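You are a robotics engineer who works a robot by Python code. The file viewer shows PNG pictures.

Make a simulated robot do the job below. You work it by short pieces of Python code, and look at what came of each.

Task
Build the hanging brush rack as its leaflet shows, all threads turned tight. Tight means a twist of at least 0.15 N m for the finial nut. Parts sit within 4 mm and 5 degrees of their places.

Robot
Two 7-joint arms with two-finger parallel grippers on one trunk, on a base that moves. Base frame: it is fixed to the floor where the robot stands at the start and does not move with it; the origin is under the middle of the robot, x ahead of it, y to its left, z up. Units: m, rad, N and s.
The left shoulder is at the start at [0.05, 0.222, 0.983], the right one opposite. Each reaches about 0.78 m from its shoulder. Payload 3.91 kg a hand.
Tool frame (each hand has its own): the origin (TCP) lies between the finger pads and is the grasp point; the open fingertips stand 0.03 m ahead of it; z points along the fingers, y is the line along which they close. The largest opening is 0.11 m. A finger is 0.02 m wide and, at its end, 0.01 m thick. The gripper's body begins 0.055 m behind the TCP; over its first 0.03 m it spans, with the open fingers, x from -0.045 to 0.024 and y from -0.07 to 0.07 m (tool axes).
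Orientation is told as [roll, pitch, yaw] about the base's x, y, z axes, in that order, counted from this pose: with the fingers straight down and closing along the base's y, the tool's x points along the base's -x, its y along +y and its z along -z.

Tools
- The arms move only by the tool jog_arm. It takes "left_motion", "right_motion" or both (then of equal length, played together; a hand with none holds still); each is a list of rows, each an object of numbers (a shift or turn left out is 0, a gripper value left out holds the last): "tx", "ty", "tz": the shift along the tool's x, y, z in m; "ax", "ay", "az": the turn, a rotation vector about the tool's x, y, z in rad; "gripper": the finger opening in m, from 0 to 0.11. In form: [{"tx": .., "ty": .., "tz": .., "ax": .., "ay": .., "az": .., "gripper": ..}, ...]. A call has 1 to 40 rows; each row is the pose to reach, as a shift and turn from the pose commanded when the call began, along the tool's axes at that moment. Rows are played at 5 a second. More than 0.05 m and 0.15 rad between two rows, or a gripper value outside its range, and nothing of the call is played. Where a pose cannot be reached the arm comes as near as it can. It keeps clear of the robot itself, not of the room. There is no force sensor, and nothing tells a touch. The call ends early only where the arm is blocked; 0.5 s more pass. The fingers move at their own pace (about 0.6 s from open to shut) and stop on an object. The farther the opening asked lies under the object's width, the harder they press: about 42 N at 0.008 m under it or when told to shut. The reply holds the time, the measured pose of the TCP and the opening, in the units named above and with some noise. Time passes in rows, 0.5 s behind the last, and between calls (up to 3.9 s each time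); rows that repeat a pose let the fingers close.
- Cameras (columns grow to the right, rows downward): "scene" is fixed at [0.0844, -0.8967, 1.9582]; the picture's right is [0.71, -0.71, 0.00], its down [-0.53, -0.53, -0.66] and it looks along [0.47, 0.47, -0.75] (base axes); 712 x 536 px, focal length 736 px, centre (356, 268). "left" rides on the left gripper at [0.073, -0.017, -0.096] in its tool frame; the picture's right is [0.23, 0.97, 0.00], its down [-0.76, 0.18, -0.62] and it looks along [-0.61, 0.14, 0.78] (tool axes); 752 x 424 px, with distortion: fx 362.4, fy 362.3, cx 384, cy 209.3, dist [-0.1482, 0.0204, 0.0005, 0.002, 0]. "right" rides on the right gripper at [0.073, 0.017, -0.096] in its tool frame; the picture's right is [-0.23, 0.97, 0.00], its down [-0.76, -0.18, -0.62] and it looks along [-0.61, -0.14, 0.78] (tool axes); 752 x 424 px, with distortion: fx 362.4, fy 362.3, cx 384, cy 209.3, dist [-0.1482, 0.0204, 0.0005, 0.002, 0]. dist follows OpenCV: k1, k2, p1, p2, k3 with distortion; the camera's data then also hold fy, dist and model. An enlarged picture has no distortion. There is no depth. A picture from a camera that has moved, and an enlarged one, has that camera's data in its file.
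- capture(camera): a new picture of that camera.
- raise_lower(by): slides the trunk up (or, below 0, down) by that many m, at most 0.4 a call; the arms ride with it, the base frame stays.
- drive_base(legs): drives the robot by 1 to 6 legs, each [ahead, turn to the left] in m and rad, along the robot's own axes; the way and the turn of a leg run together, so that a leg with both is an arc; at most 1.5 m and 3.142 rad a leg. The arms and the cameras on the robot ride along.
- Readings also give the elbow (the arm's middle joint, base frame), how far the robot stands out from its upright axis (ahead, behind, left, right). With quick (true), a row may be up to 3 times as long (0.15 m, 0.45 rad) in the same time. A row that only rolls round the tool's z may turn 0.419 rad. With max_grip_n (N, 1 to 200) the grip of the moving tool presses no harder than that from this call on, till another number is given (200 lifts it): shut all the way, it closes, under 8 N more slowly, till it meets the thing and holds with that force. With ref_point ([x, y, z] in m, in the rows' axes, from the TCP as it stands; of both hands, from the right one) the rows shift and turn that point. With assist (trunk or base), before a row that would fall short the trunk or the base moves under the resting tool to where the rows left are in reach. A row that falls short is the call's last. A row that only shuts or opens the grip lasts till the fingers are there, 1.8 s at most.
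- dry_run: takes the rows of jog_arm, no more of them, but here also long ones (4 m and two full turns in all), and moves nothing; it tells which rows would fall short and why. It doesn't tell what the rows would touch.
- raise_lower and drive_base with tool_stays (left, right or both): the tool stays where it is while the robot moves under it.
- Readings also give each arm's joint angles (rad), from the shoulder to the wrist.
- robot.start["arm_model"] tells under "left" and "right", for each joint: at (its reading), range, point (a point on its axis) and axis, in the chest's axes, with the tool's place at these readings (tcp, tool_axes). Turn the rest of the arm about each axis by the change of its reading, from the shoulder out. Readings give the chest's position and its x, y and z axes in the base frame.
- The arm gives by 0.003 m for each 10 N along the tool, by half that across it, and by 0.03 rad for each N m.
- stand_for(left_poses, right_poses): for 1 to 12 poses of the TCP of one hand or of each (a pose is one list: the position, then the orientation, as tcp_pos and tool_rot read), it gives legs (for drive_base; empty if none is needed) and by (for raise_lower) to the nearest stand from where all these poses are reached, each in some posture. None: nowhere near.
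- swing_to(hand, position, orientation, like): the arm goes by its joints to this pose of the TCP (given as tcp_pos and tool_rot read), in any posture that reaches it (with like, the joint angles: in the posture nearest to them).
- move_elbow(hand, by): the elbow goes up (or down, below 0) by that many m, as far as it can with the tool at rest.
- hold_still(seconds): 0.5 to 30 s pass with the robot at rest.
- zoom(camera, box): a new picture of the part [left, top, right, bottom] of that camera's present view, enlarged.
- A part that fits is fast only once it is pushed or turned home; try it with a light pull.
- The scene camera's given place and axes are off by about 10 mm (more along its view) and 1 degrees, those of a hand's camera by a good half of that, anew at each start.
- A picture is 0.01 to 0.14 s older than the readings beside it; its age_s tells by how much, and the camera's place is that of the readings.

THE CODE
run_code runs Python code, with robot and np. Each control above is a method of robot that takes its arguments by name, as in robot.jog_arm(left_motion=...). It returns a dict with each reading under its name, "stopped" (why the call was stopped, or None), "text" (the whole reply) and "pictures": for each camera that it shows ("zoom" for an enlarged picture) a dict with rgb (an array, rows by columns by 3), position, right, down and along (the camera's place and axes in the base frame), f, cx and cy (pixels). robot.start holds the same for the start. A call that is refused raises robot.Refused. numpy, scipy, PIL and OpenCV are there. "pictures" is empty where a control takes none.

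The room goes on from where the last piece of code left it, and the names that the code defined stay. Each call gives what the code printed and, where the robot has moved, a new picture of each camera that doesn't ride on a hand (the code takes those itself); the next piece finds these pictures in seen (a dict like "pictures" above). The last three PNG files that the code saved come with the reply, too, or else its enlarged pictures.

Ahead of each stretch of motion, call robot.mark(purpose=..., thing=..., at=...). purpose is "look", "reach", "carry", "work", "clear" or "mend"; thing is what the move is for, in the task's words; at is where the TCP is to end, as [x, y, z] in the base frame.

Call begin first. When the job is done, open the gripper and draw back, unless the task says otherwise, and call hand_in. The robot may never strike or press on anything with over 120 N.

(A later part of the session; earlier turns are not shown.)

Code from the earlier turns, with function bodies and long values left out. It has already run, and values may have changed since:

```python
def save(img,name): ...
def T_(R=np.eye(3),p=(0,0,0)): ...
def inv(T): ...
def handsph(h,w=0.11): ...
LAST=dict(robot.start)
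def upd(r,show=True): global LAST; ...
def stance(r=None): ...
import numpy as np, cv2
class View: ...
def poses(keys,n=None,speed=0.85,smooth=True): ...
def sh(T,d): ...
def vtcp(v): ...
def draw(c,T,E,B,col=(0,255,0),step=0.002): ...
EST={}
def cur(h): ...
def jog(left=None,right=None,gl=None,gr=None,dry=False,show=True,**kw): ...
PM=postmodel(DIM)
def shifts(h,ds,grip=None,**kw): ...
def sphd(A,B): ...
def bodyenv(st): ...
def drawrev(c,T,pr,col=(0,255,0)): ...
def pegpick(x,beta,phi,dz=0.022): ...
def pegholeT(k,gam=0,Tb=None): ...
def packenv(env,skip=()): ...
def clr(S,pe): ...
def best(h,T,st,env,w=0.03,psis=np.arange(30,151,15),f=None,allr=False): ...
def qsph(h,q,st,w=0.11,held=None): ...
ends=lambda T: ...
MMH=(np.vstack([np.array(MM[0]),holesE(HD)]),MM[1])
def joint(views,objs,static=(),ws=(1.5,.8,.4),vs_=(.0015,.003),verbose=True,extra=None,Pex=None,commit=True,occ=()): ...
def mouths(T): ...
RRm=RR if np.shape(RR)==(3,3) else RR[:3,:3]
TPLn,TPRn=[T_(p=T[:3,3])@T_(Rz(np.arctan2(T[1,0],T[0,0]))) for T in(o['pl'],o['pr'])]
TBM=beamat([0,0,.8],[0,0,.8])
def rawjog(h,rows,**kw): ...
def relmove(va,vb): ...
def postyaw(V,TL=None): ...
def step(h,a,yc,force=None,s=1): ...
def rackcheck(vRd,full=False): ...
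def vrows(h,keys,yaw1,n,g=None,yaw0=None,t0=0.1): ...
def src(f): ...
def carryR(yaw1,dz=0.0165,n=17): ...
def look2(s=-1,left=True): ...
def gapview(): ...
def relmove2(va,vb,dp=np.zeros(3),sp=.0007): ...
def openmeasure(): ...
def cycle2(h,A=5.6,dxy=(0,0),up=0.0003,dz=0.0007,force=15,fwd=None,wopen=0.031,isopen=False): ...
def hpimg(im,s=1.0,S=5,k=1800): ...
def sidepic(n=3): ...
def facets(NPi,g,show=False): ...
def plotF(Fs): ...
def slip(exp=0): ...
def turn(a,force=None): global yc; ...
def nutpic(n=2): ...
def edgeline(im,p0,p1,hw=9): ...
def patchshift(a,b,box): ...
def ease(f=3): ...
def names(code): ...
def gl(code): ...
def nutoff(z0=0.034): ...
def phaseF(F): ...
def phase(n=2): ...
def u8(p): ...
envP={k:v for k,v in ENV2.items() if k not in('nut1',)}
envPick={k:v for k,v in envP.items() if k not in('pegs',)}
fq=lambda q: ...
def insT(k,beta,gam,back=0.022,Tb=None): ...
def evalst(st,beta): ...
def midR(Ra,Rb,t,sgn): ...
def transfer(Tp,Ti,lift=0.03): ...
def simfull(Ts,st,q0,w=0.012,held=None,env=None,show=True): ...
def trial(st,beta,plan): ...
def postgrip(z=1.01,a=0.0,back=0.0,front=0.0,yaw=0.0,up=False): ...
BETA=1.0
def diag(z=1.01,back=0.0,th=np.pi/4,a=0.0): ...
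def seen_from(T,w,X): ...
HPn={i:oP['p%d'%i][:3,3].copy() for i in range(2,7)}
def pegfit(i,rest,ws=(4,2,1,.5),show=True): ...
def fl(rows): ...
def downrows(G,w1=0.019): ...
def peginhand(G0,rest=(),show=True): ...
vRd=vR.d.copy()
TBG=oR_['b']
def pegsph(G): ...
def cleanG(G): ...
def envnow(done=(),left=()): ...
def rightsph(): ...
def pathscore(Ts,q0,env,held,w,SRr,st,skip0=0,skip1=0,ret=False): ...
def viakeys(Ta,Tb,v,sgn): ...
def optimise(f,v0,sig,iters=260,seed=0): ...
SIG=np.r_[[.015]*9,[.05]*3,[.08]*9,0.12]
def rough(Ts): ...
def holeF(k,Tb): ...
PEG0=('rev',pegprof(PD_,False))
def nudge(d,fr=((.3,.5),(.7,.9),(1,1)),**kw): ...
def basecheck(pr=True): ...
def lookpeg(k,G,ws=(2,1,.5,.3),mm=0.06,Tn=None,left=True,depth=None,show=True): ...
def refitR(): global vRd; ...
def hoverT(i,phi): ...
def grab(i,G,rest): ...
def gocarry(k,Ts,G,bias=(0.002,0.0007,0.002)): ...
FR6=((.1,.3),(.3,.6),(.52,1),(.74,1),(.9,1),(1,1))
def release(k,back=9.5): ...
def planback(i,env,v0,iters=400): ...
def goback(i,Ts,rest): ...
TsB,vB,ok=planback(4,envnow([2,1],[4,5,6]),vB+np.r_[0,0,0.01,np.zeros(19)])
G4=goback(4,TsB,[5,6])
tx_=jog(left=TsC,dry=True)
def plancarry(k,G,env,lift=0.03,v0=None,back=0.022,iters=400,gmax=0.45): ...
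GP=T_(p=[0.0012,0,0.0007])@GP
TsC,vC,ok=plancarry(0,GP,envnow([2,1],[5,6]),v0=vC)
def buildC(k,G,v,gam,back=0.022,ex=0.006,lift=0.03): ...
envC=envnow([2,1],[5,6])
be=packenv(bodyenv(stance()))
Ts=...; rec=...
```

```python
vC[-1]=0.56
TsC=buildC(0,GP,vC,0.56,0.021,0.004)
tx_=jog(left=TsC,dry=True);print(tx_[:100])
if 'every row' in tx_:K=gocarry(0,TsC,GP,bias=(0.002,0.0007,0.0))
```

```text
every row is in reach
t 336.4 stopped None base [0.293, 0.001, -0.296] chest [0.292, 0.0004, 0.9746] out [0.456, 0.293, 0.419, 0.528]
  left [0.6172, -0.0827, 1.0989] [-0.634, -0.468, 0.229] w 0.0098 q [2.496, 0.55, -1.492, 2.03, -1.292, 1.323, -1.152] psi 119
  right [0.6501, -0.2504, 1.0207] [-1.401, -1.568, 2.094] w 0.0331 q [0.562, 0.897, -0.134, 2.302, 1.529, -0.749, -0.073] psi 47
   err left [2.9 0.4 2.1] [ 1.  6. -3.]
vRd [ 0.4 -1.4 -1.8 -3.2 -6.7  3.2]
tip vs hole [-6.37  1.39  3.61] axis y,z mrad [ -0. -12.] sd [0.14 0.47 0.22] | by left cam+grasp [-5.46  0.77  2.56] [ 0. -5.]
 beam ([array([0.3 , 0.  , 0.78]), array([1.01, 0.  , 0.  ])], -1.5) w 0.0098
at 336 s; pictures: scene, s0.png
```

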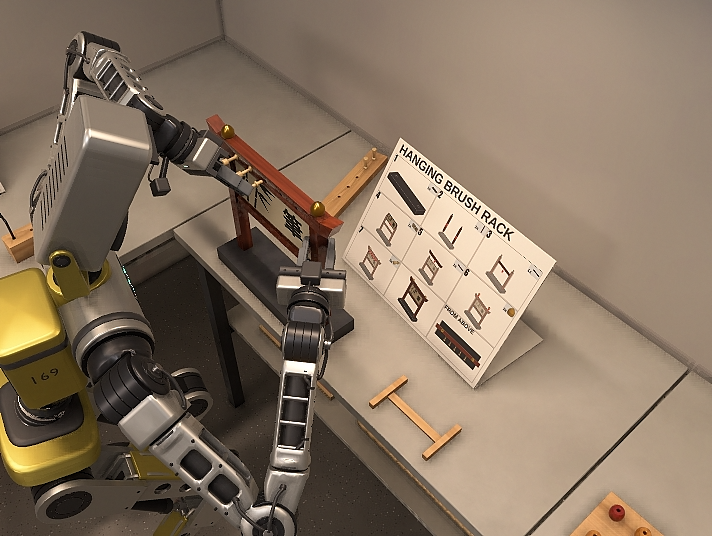

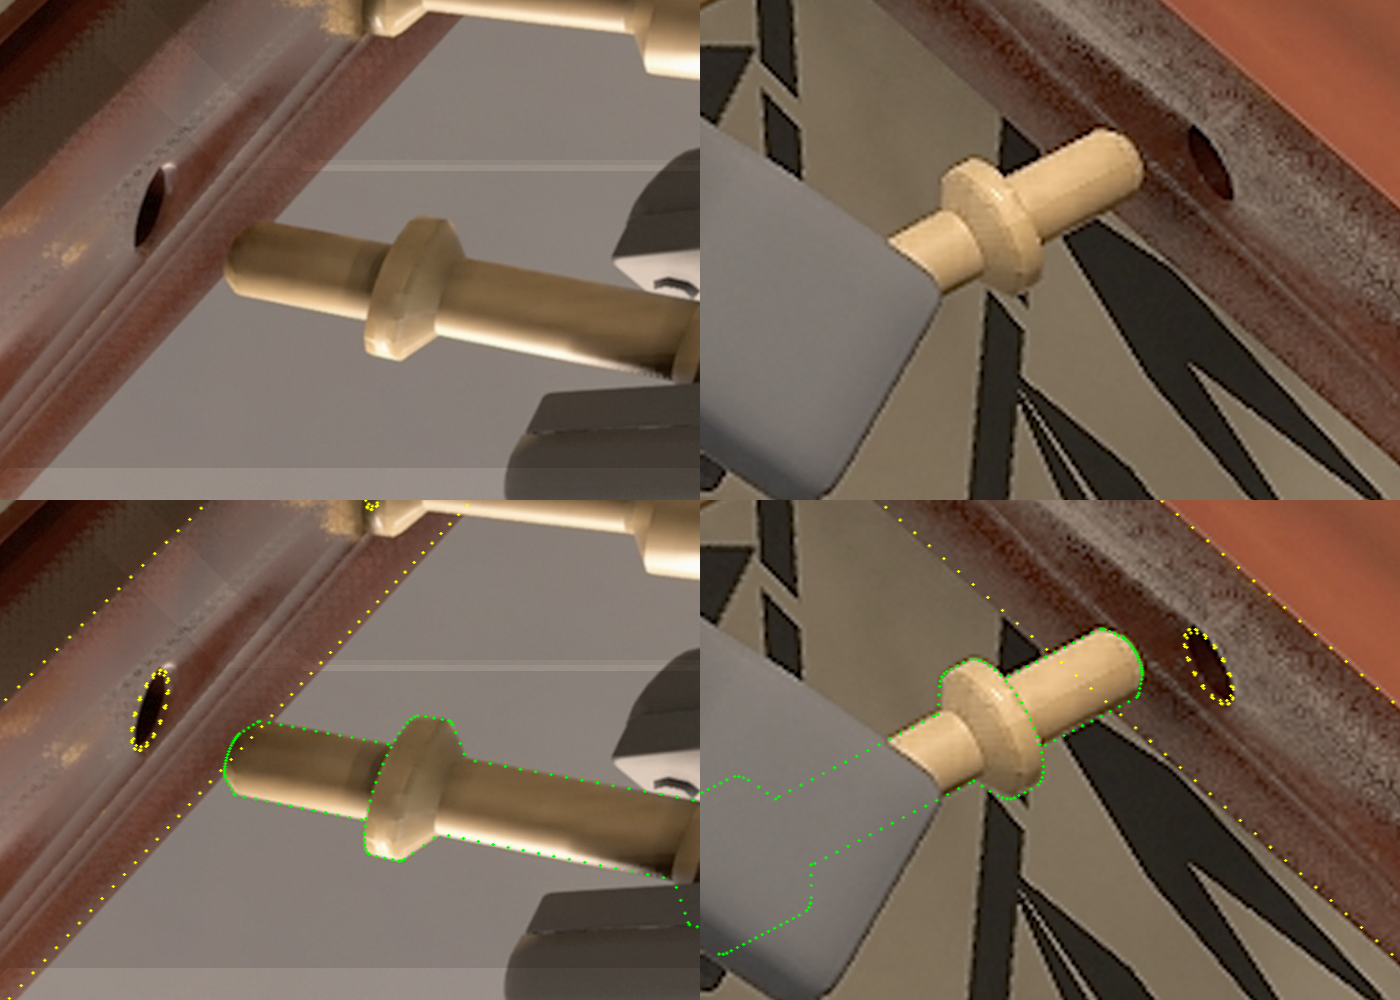

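```python
GP2=inv(vtcp(K['V'][2]))@K['o']['n']
r=nudge([4.0,-1.0,-3.5])
K=lookpeg(0,GP2)
```

```text
t 337.1 stopped None base [0.293, 0.001, -0.296] chest [0.292, 0.0004, 0.9746] out [0.455, 0.293, 0.418, 0.528]
  left [0.6199, -0.0844, 1.0973] [-0.634, -0.468, 0.229] w 0.0098 q [2.484, 0.548, -1.499, 2.03, -1.306, 1.316, -1.152] psi 119
  right [0.6501, -0.2504, 1.0207] [-1.449, -1.567, 2.14] w 0.0331 q [0.56, 0.897, -0.134, 2.302, 1.529, -0.749, -0.073] psi 47
   err left [-1.2 -0.3  1.9] [0. 0. 0.]
tip vs hole [-2.17 -0.38 -0.53] axis y,z mrad [ -2. -13.] sd [0.14 0.47 0.22] | by left cam+grasp [-2.13 -0.64 -0.43] [ -1. -11.]
 beam ([array([ 0.11, -0.05,  0.81]), array([ 0.88, -0.05, -0.02])], -0.7) w 0.0098
at 337 s; pictures: scene, s0.png
```

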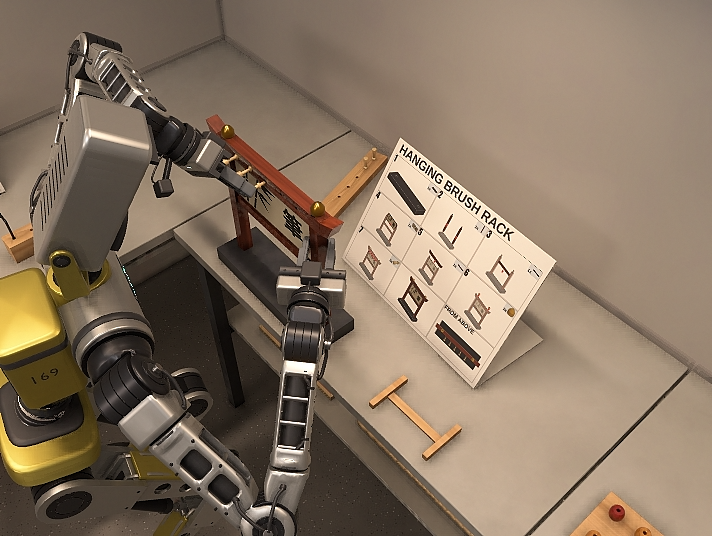

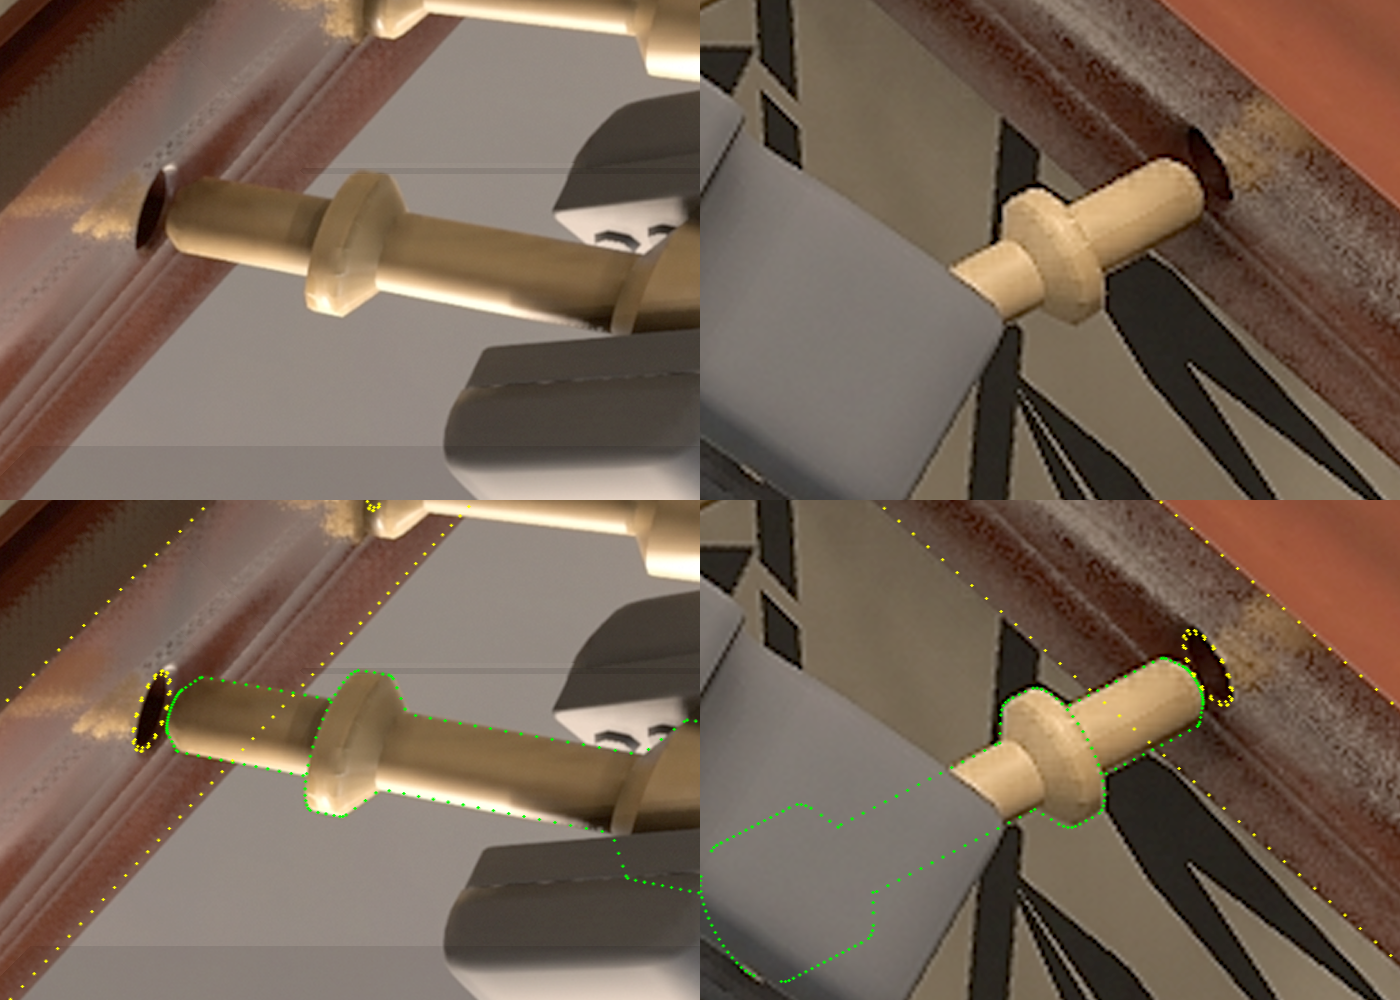

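```python
def feed(k,K,G):
    t=K['tip']*1e3
    robot.mark(purpose="work",thing="peg",at=[float(v) for v in cur('left')[:3,3]+(0.012-K['tip'][0])*RRm[:,0]])
    r=nudge([4.2-t[0],0.8*(0.3-t[1]),0.8*(-0.05-t[2])],fr=((.15,.8),(.4,1),(.7,1),(1,1)))
    K=lookpeg(k,G)
    if K['tip'][0]>0.002 and np.hypot(*K['tip'][1:])<0.0009:
        r=nudge([15+2.8-K['tip'][0]*1e3,0,0],fr=FR6);refitR();K=lookpeg(k,G);basecheck()
    return K
K=feed(0,K,GP2)
```

```text
t 338.1 stopped None base [0.293, 0.001, -0.296] chest [0.2919, 0.0004, 0.9746] out [0.456, 0.293, 0.42, 0.528]
  left [0.626, -0.0844, 1.097] [-0.633, -0.467, 0.228] w 0.0098 q [2.473, 0.555, -1.503, 2.021, -1.311, 1.312, -1.171] psi 117
  right [0.6505, -0.2504, 1.0208] [-0.813, -1.568, 1.504] w 0.0331 q [0.564, 0.897, -0.138, 2.302, 1.525, -0.75, -0.068] psi 48
   err left [-0.3  0.  -0.7] [ 1.  1. -1.]
tip vs hole [ 2.75  0.18 -0.08] axis y,z mrad [-4. -9.] sd [0.15 0.47 0.23] | by left cam+grasp [ 2.77 -0.14 -0.16] [ -3. -11.]
 beam ([array([ 0.78, -0.16,  0.98]), array([ 1.34, -0.15,  0.15])], -0.3) w 0.0098
t 339.5 stopped None base [0.293, 0.001, -0.296] chest [0.2917, 0.0005, 0.9746] out [0.458, 0.293, 0.421, 0.527]
  left [0.6359, -0.0863, 1.0974] [-0.637, -0.462, 0.224] w 0.0098 q [2.45, 0.562, -1.511, 1.998, -1.325, 1.306, -1.206] psi 115
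  right [0.6519, -0.2523, 1.0208] [0.766, -1.567, -0.076] w 0.0331 q [0.571, 0.894, -0.145, 2.297, 1.52, -0.75, -0.063] psi 47
   err left [-5.1 -0.5  0.4] [-5.  4. -6.]
vRd [-0.2 -1.8 -2.  -0.2 -7.1  3.5]
tip vs hole [11.14  0.19 -0.27] axis y,z mrad [ 4. -1.] sd [0.19 0.49 0.25] | by left cam+grasp [11.8  -0.15 -0.18] [ -3. -11.]
 beam ([array([ 3.74, -0.06,  1.5 ]), array([ 3.51, -0.06,  0.19])], 1.1) w 0.0098
 base shift mm [ 0.02  0.03 -0.04] turn mrad [-0.3  2.1 -0.4]
at 339 s; pictures: scene, s0.png
```

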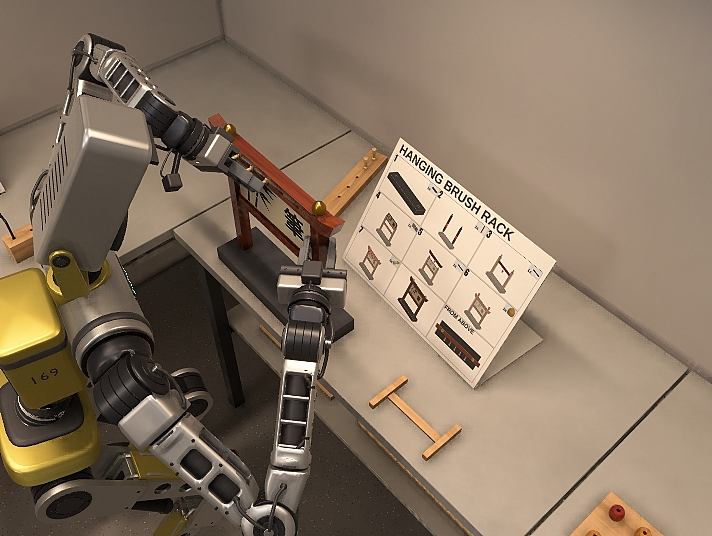

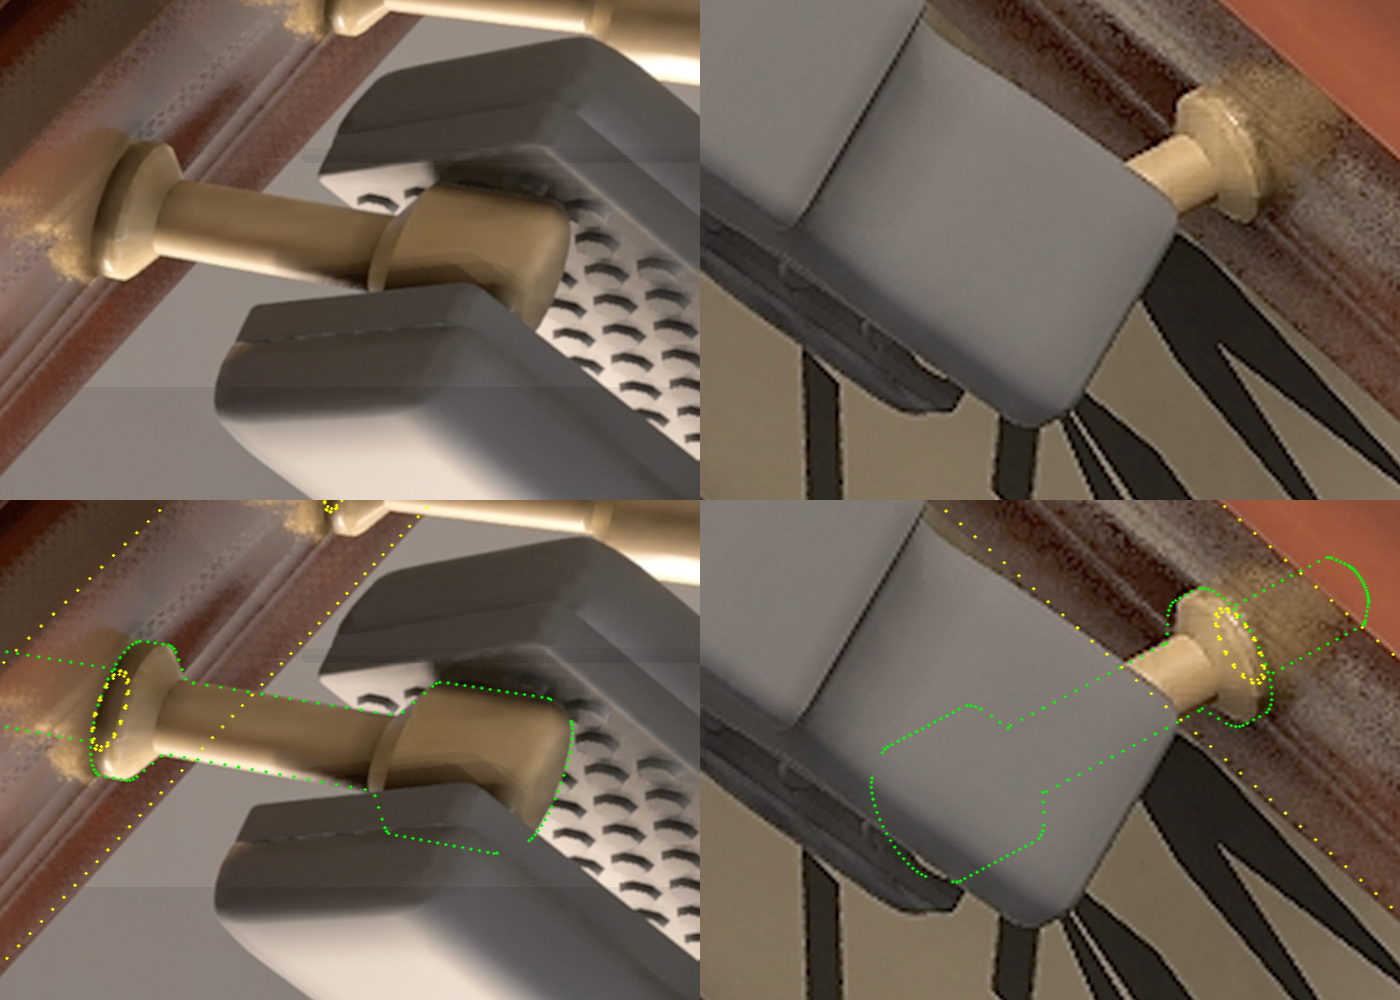

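```python
r=nudge([2.0,0,0],fr=((.5,1),(1,1)))
refitR();K=lookpeg(0,GP2);_=basecheck()
```

```text
t 340.1 stopped None base [0.293, 0.001, -0.296] chest [0.2917, 0.0006, 0.9746] out [0.458, 0.293, 0.422, 0.527]
  left [0.6396, -0.0858, 1.0965] [-0.635, -0.461, 0.223] w 0.0098 q [2.447, 0.562, -1.511, 1.993, -1.325, 1.306, -1.211] psi 115
  right [0.6526, -0.251, 1.0205] [1.099, -1.567, -0.413] w 0.0331 q [0.572, 0.892, -0.147, 2.295, 1.518, -0.75, -0.061] psi 47
   err left [ 1.7  0.7 -0.9] [ 2.  1. -0.]
vRd [ 0.1 -0.7 -2.7  2.5  8.1 -5.4]
tip vs hole [11.72 -0.86 -1.52] axis y,z mrad [ -7. -32.] sd [0.26 0.51 0.27] | by left cam+grasp [13.22 -0.76 -0.88] [ -8. -12.]
 beam ([array([ 0.46, -0.65,  0.93]), array([ 3.32, -0.63,  0.86])], 1.9) w 0.0098
 base shift mm [ 0.03  0.03 -0.04] turn mrad [-0.3  2.1 -0.4]
at 340 s; pictures: scene, s0.png
```

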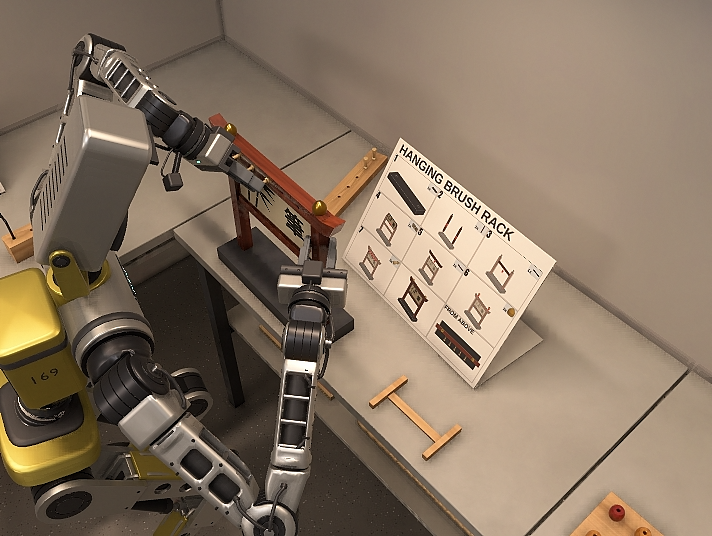

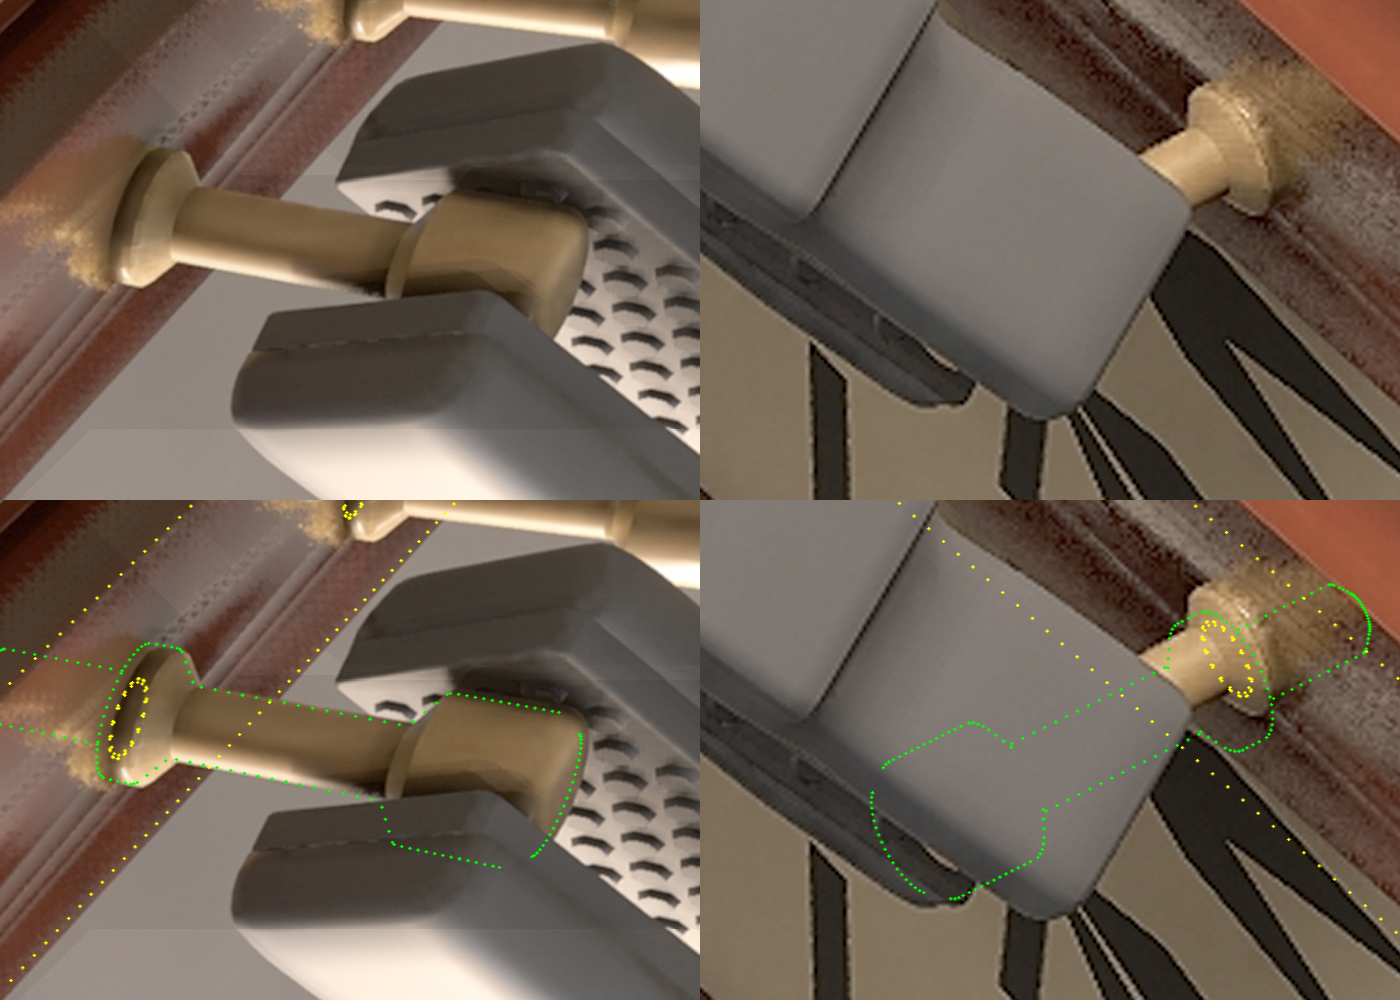

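```python
vRd0=np.array([0.4,-1.4,-1.8,-3.2,-6.7,3.2])*1e-3
def release(k,back=9.5,w=0.020):
    global vRd
    robot.mark(purpose="clear",thing="peg",at=[float(v) for v in cur('left')[:3,3]-0.008*RRm[:,0]])
    r=shifts('left',[[-back*a,0,0] for a in(.35,.75,1,1)],grip=[None,None,None,w])
    vRd=vRd0.copy();refitR();return lookpeg(k,GP,left=False,depth=0.0118)
K=release(0,11)
def planback(i,env,v0,iters=400):
    L_=cur('left');q0=LAST['left_joint angles'];st=stance();SRr=rightsph();Ta=sh(L_,-0.012*L_[:3,2]-0.008*RRm[:,0]+[0,0,0.003]);Tb=sh(Ta,[0,0,0.026])
    def build(v):
        Th=hoverT(i,np.clip(v[-1],-0.95,-0.25));return poses([L_,Ta,Tb]+viakeys(Tb,Th,v,-1)+[Th],speed=0.95)
    def f(v):Ts=build(v);return pathscore(Ts,q0,env,None,0.024,SRr,st,3,2)-rough(Ts)
    v,sb=optimise(f,v0,SIG*np.r_[np.ones(21),0.5],iters);v[-1]=np.clip(v[-1],-0.95,-0.25)
    Ts=build(v);print('score %.2f phi %.2f'%(sb,v[-1]));rec=pathscore(Ts,q0,env,None,0.020,SRr,st,3,2,True);print([r_[7][:2] for r_ in rec[:5]])
    print(np.array([T[:3,3] for T in Ts[:8]]).round(3).tolist());ok=min(r_[7][0] for r_ in rec[1:3])>0.006 and min(r_[7][0] for r_ in rec[3:-2])>0.024 and min(r_[0] for r_ in rec)>0.15
    tx=jog(left=Ts,dry=True);print(tx[:200],ok);return Ts,v,ok and 'every row' in tx
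TsB,vB,ok=planback(5,envnow([2,1,0],[5,6]),vB+np.r_[0,-0.04,0,0,-0.02,0,0.02,0,0,np.zeros(12),0.12])
```

```text
t 341.1 stopped None base [0.293, 0.001, -0.296] chest [0.292, 0.0004, 0.9746] out [0.455, 0.293, 0.42, 0.528]
  left [0.6331, -0.0869, 1.096] [-0.638, -0.47, 0.235] w 0.0199 q [2.459, 0.555, -1.506, 2.009, -1.328, 1.314, -1.178] psi 116
  right [0.6496, -0.2498, 1.0197] [-1.903, -1.565, 2.597] w 0.0335 q [0.559, 0.897, -0.134, 2.304, 1.529, -0.747, -0.075] psi 47
   err left [ 4.5 -2.1 -0.5] [-1. -9. 11.]
vRd [ 0.8 -1.2 -2.3 -2.9 -4.6  2.7]
tip vs hole [11.27  0.16 -0.3 ] axis y,z mrad [3. 0.] sd [0.42 0.42 0.27]
 beam ([array([-0.13, -0.21,  1.56]), array([ 0.77, -0.2 ,  0.28])], -2.7) w 0.0199
score 0.06 phi -0.57
n 23 margin 0.49 dq 0.15 room (0.031, 'beam', 33) peg 9.000 body 0.071 right 0.121 q6 0.58 end [ 1.46  0.75 -1.47  1.16 -1.86  0.58  0.25] psi 86
[(0.001, 'in0'), (0.009, 'in0'), (0.028, 'in0'), (0.031, 'beam'), (0.035, 'beam')]
[[0.624, -0.083, 1.101], [0.619, -0.08, 1.118], [0.624, -0.08, 1.143], [0.646, -0.079, 1.155], [0.675, -0.077, 1.162], [0.71, -0.075, 1.166], [0.746, -0.066, 1.158], [0.781, -0.052, 1.139]]
every row is in reach True
at 341 s; pictures: scene, s0.png
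```

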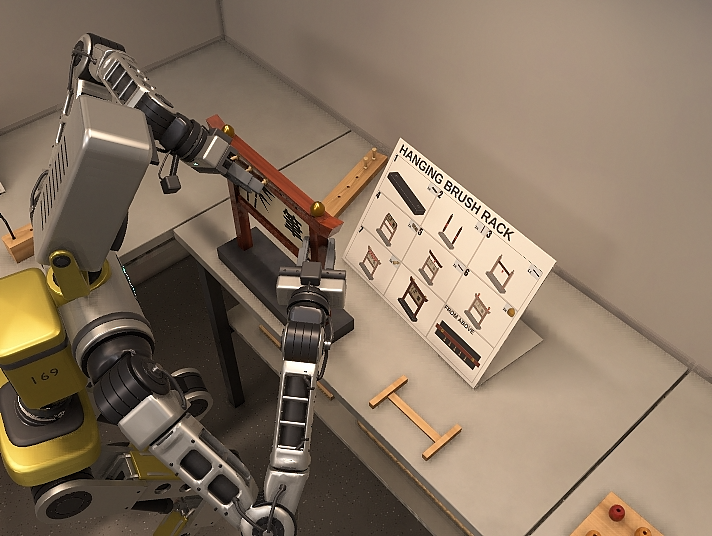

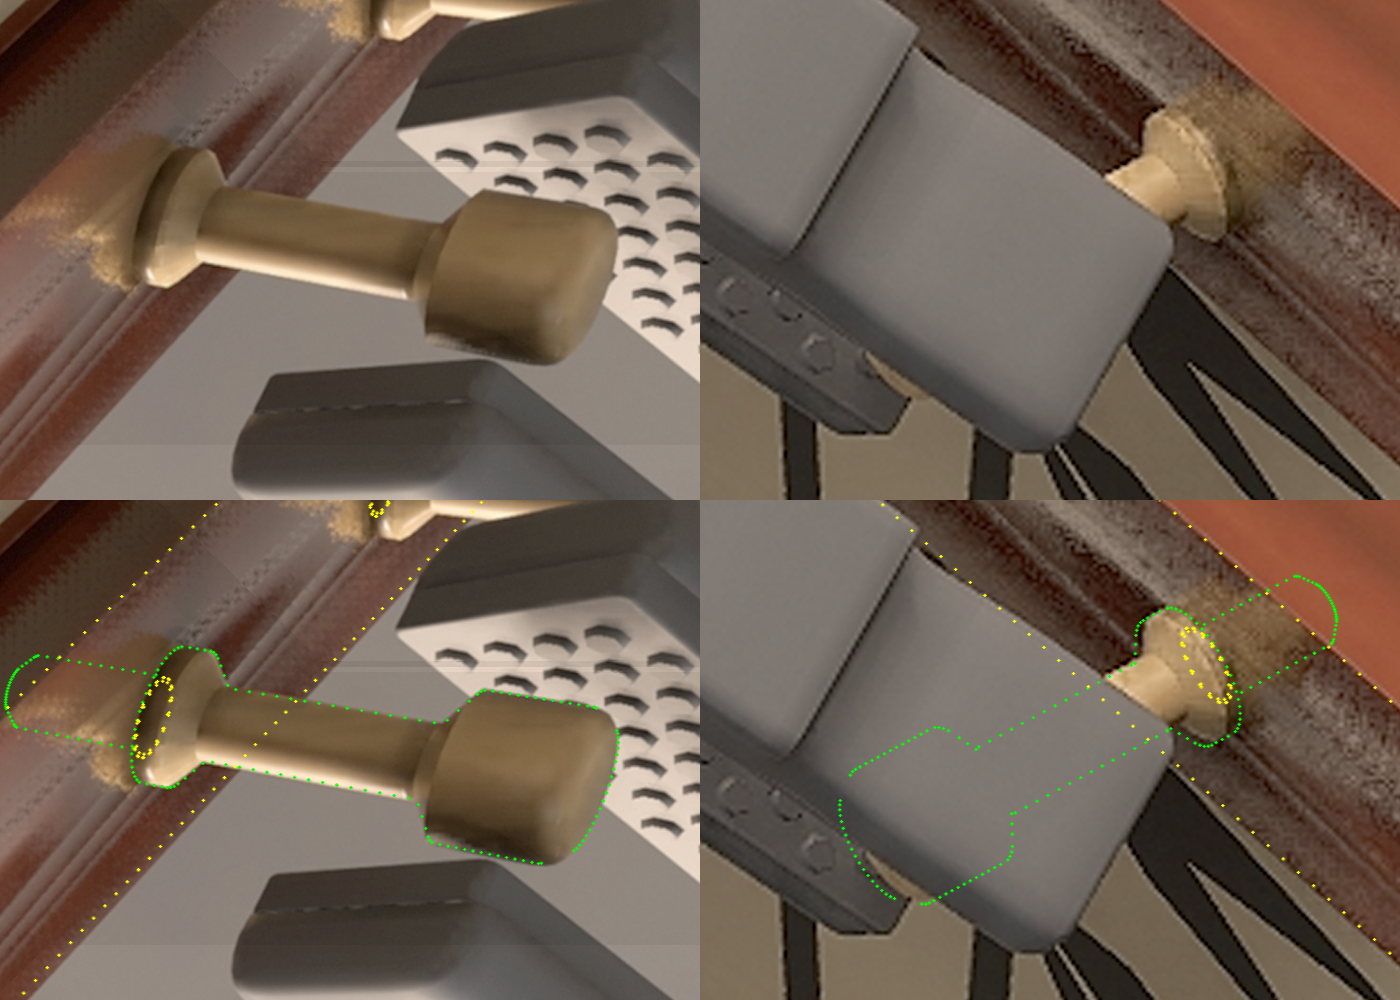

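```python
def goback(i,Ts,rest):
    robot.mark(purpose="reach",thing="peg",at=[float(v) for v in HPn[i]+[-0.013,0.013,0.037]])
    r=jog(left=Ts,gl=[0.020]*6+[0.028]*(len(Ts)-6));return pegfit(i,rest)[1]
G5=goback(5,TsB,[6])
refitR()
for k in(2,1,0):_=lookpeg(k,GP,left=False,depth=0.0118,show=False)
```

```text
t 346.1 stopped None base [0.293, 0.001, -0.296] chest [0.292, 0.0004, 0.9746] out [0.742, 0.293, 0.473, 0.528]
  left [1.0467, 0.0572, 0.8452] [0.001, 0.998, 2.571] w 0.0281 q [1.665, 0.737, -1.845, 1.155, -1.667, 0.424, 0.291] psi 102
  right [0.6496, -0.2499, 1.0198] [-1.023, -1.567, 1.714] w 0.0335 q [0.562, 0.899, -0.134, 2.302, 1.529, -0.75, -0.072] psi 48
   err left [-1.   1.8 -0.7] [ 1.  2. -4.]
true-reading [-0.4  0.4  1.2] [ 6.2  7.4 -1.3] sd [0.9 1.1 0.9 6.  4.8 5.7]
head in tool [-15.37   0.89  51.2 ] axis [ 0.835 -0.001 -0.551]
vRd [  1.1  -2.2  -2.1  -2.5 -10.7   7.7]
tip vs hole [11.74  0.77 -0.5 ] axis y,z mrad [  3. -11.] sd [0.38 0.41 0.23]
 beam ([array([ 0.25, -0.27,  0.94]), array([ 0.76, -0.27,  0.22])], -2.3) w 0.0281
tip vs hole [11.69  0.66 -0.41] axis y,z mrad [ 0. -2.] sd [0.39 0.4  0.24]
 beam ([array([ 0.32, -0.05,  0.77]), array([ 0.92, -0.05, -0.05])], -2.3) w 0.0281
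tip vs hole [11.84  0.47 -0.24] axis y,z mrad [ 5. -4.] sd [0.4  0.39 0.24]
 beam ([array([0.25, 0.05, 0.85]), array([ 0.94,  0.05, -0.13])], -1.1) w 0.0281
at 346 s; pictures: scene, s0.png
```

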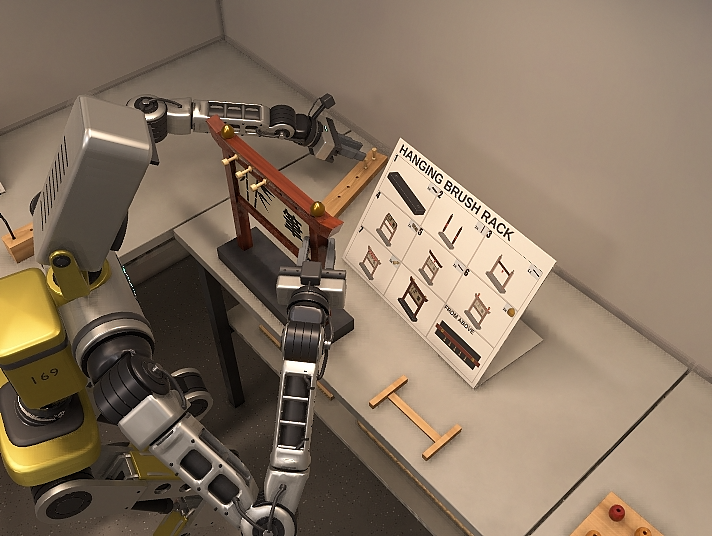

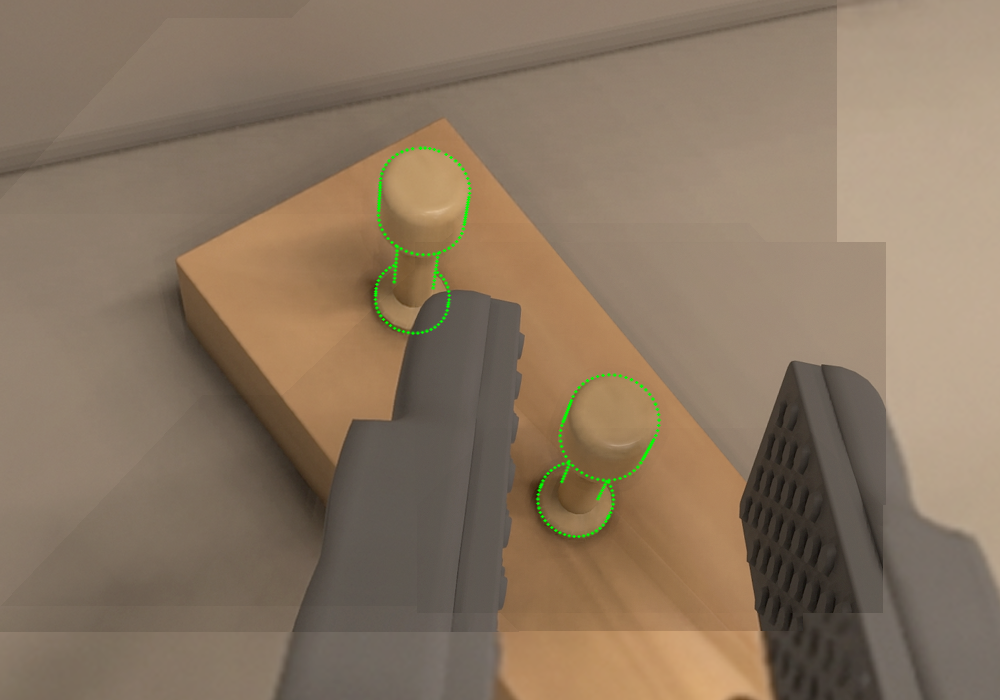

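```python
def peginhand(G0,rest=(),show=True):
    vL=View('left').cover([340,110,460,210],6)
    T=vtcp(vL);o=joint([vL],{'p':(T@G0,PEG0,([.001,.001,.001],[.005,.005,1e-4]))},[],ws=(3,2,1,.5),vs_=None,verbose=False);G=inv(T)@o['p']
    print('head in tool',((G@[0,0,.0255,1])[:3]*1e3).round(2),'axis',G[:3,2].round(3),'sd',(joint.sd['p']*1e3).round(1))
    if show:
        c=vL.at((o['p']@[0,0,.02,1])[:3],0.07,(800,700),0.7);drawrev(c,o['p'],PEG0[1]);save(c.im,'s0.png')
    return vL,G
GP=grab(5,T_(p=[-0.0003,0,-0.0006])@G5,[])
envC=envnow([2,1,0],[6])
TsC,vC,ok=plancarry(-1,GP,envC,v0=vC+np.r_[0.02,0,0,0,-0.02,0,0,-0.04,0,np.zeros(12),0],gmax=0.56,back=0.021)
for gam in(0.45,0.56,0.62):
    print(gam,jog(left=buildC(-1,GP,vC,gam,0.021,0.004),dry=True)[:260])
```

```text
t 347.9 stopped None base [0.293, 0.001, -0.296] chest [0.2919, 0.0004, 0.9746] out [0.754, 0.293, 0.456, 0.528]
  left [1.0587, 0.048, 0.8171] [0.003, 0.998, 2.573] w 0.0102 q [1.588, 0.668, -1.822, 1.04, -1.616, 0.38, 0.213] psi 102
  right [0.6496, -0.2499, 1.0198] [-1.04, -1.569, 1.731] w 0.0335 q [0.562, 0.899, -0.134, 2.302, 1.529, -0.75, -0.072] psi 48
head in tool [-0.18  0.51 22.62] axis [ 0.835 -0.    -0.551] sd [0.5 0.5 0.9 5.  5.  0.1]
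score -0.05 gam 0.56
n 24 margin 0.50 dq 0.12 room (0.03, 'nL', 26) peg 0.038 body 0.066 right 0.088 q6 0.40 end [ 2.43  0.38 -1.44  1.95 -1.4   1.37 -1.05] psi 120
[((0.032, 'beam'), 0.038), ((0.031, 'in0'), 0.025), ((0.029, 'in0'), 0.016), ((0.027, 'in0'), 0.012), ((0.024, 'in0'), 0.008)]
seated, open: (0.007, 'in0', 17) to right arm 0.080
left hand would fall short: row 21, 22, 23, 24 (row 21: the arm would meet the robot's body; short by 0.006 m and 0.017 rad; the last pose is in reach with the trunk moved by 0.05 m; with assist the r True
0.45 left hand would fall short: row 22, 23, 24, 25 (row 22: the arm would meet the robot's body; short by 0.01 m and 0.017 rad; the last pose is in reach with the trunk moved by 0.05 m; with assist the robot looks for a place from which the rows are in reach)
0.56 left hand would fall short: row 21, 22, 23, 24 (row 21: the arm would meet the robot's body; short by 0.004 m and 0.017 rad; the last pose is in reach with the trunk moved by 0.05 m; with assist the robot looks for a place from which the rows are in reach)
0.62 left hand would fall short: row 22, 23, 24 (row 22: the arm would meet the robot's body; short by 0.027 m and 0.035 rad; the last pose is in reach with the trunk moved by 0.05 m; with assist the robot looks for a place from which the rows are in reach)
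at 348 s; pictures: scene, s0.png
```

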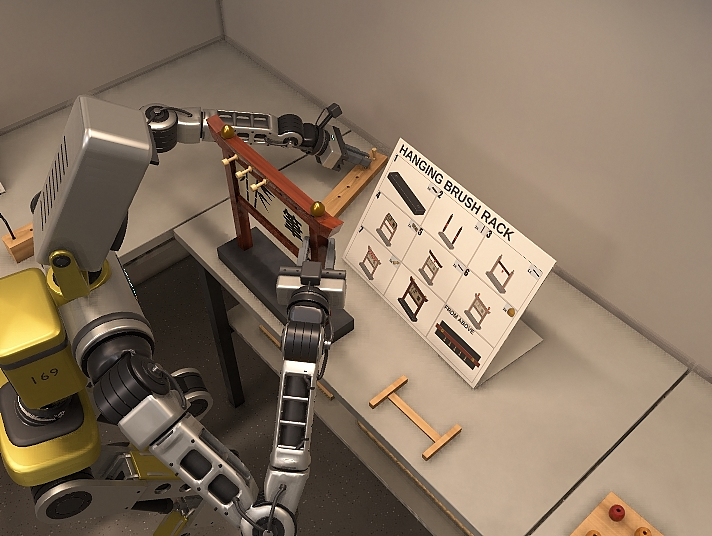

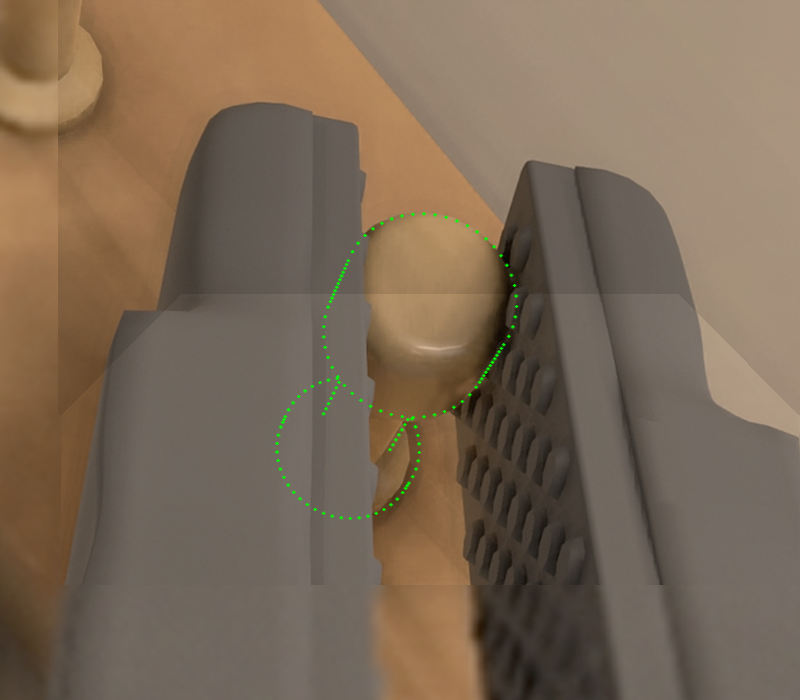

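```python
def buildH(k,G,v,gam,h,back=0.021,ex=0.004):
    "the carry as seen from a trunk raised by h (the hand rides up with it)"
    L_=cur('left');La=sh(L_,[0,0,h]);Ti=sh(pegholeT(k,gam,TBG),-back*RRm[:,0])@inv(G)
    Ts=poses([La]+viakeys(La,Ti,v,1)+[sh(Ti,-ex*RRm[:,0]+[0,0,0.02]),Ti],speed=0.95)
    return [sh(T,[0,0,-h]) for T in Ts+[sh(Ts[-1],0.02*RRm[:,0])]]
vC2=vC+np.r_[0,0,0,0,-0.02,0,0,-0.04,0,np.zeros(13)]
for h in(0.05,0.08,0.11,0.14):
    for k,v in((-1,vC),(-2,vC2)):
        print(h,k,[(gam,(lambda t:'ok' if 'every row' in t else t[28:75])(jog(left=buildH(k,GP,v,gam,h),dry=True))) for gam in(0.2,0.4,0.55)])
stq=stance()
for h in(0.05,0.08,0.11,0.14):
    st_=(stq[0],stq[1],stq[2],stq[3]+h);print(h,[(phi,best('left',pegpick(HPn[6],BETA,phi),st_,envPick,w=0.025,f=fq)[:3]) for phi in(-0.45,-0.25)],best('right',cur('right'),st_,envP,w=0.034,psis=np.array([48]),f=lambda q:q[5]<0)[2:3])
```

```text
0.05 -1 [(0.2, 'row 22, 23 (row 22: the arm would meet the robo'), (0.4, 'row 21, 22, 23 (row 21: the arm would meet the '), (0.55, "row 21 (row 21: the arm would meet the robot's ")]
0.05 -2 [(0.2, 'ok'), (0.4, 'ok'), (0.55, 'ok')]
0.08 -1 [(0.2, 'ok'), (0.4, 'ok'), (0.55, 'ok')]
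0.08 -2 [(0.2, 'ok'), (0.4, 'ok'), (0.55, 'ok')]
0.11 -1 [(0.2, 'ok'), (0.4, 'ok'), (0.55, 'ok')]
0.11 -2 [(0.2, 'ok'), (0.4, 'ok'), (0.55, 'ok')]
0.14 -1 [(0.2, 'ok'), (0.4, 'ok'), (0.55, 'ok')]
0.14 -2 [(0.2, 'ok'), (0.4, 'ok'), (0.55, 'ok')]
0.05 [(-0.45, (1.21, 105, array([ 1.47,  0.5 , -1.83,  0.71, -1.52,  0.31,  0.15]))), (-0.25, (1.45, 120, array([ 1.58,  0.43, -2.13,  0.78, -2.04,  0.34,  1.03])))] (array([ 0.35,  0.86, -0.1 ,  2.32,  1.52, -0.69, -0.23]),)
0.08 [(-0.45, (0.94, 45, array([ 1.09,  0.36, -0.68,  0.63, -2.24,  0.57, -0.17]))), (-0.25, (1.21, 105, array([ 1.42,  0.44, -1.83,  0.71, -2.19,  0.38,  0.92])))] (array([ 0.24,  0.83, -0.09,  2.31,  1.55, -0.65, -0.35]),)
0.11 [(-0.45, (0.52, 75, array([ 1.2 ,  0.39, -1.24,  0.5 , -1.74,  0.36, -0.18]))), (-0.25, (0.86, 105, array([ 1.35,  0.38, -1.82,  0.61, -2.19,  0.32,  0.9 ])))] (array([ 0.15,  0.8 , -0.1 ,  2.29,  1.58, -0.62, -0.49]),)
0.14 [(-0.45, (-0.39, 75, array([ 1.19,  0.26, -1.25,  0.23, -1.31,  0.32, -0.64]))), (-0.25, (0.31, 75, array([ 1.16,  0.3 , -1.26,  0.44, -2.36,  0.33,  0.53])))] (array([ 0.07,  0.77, -0.11,  2.26,  1.64, -0.6 , -0.65]),)
at 348 s; pictures: scene
```

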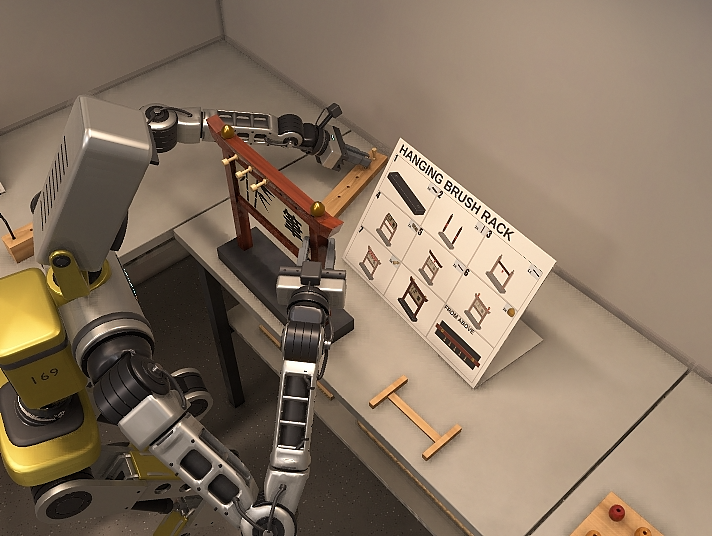

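```python
qL1=np.array(LAST['left_joint angles']);pe=packenv(envnow([2,1,0],[]))
cl_=[clr(qsph('left',qL1,(stq[0],stq[1],stq[2],stq[3]+h),0.012)[:16],pe) for h in(0,0.04,0.08)];print(cl_)
if min(c_[0] for c_ in cl_)>0.03:
    robot.mark(purpose="carry",thing="peg",at=[float(v) for v in (pegholeT(-1,0.4,TBG)@inv(GP))[:3,3]])
    r=rawjog('right',[dict(gripper=0.043)])
    r=upd(robot.raise_lower(by=0.08,tool_stays='right'));EST.clear()
    vR=View('right').cover([300,0,660,260],3);vS=View('scene').around(ends(TBM),6,10);vR.d=vRd0.copy()
    oR_=joint([vR,vS],{'b':(TBM,MMH,(.002,[.003,.004,.01])),'pl':(TPLn,PM,(.0005,[.01,.01,.04])),'pr':(TPRn,PM,(.0005,[.01,.01,.04]))},[],ws=(6,4,2,1,.5),vs_=(.002,.005),verbose=False)
    Tpr=oR_['pr'];cP=(inv(vtcp(vR))@Tpr@[0,0,1.021-Tpr[2,3],1])[:3];print('post centre in right tool',cP*1e3,'beam',mouths(oR_['b']),(vR.d*1e3).round(1))
    c2=vR.at(np.array([0.67,-0.21,1.04]),0.2,(900,700),0.7);draw(c2,oR_['b'],*MMH,(255,255,0));draw(c2,oR_['pr'],*PM,(0,255,0));save(c2.im,'s1.png')
    vL,Gc=peginhand(GP)
```

```text
[(0.082, 'block', 0), (0.082, 'block', 0), (0.091, 'block', 0)]
t 348.5 stopped None base [0.293, 0.001, -0.296] chest [0.2919, 0.0005, 0.9746] out [0.754, 0.293, 0.456, 0.528]
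  left [1.0587, 0.048, 0.8171] [0.003, 0.998, 2.573] w 0.0102 q [1.588, 0.668, -1.822, 1.04, -1.616, 0.38, 0.213] psi 102
  right [0.6496, -0.2498, 1.0198] [-1.024, -1.568, 1.714] w 0.0434 q [0.562, 0.899, -0.134, 2.302, 1.529, -0.75, -0.072] psi 48
t 350.4 stopped None base [0.293, 0.001, -0.296] chest [0.2908, 0.0012, 1.054] out [0.754, 0.293, 0.456, 0.52]
  left [1.0601, 0.0482, 0.8967] [0.001, 0.995, 2.573] w 0.0102 q [1.607, 0.665, -1.861, 1.042, -1.59, 0.367, 0.213] psi 104
  right [0.6495, -0.2497, 1.0192] [-0.977, -1.568, 1.667] w 0.0434 q [0.244, 0.857, -0.103, 2.309, 1.566, -0.63, -0.365] psi 50
post centre in right tool [-3.327 -0.817 26.223] beam ([array([-0.07, -0.73,  1.3 ]), array([ 0.48, -0.73,  0.74])], -2.4) [ 0.2 -2.1 -2.  -7.8 -6.3  2.2]
head in tool [-0.1   0.24 22.58] axis [ 0.835  0.    -0.551] sd [0.5 0.6 0.9 5.  5.  0.1]
at 350 s; pictures: scene, s1.png, s0.png
```

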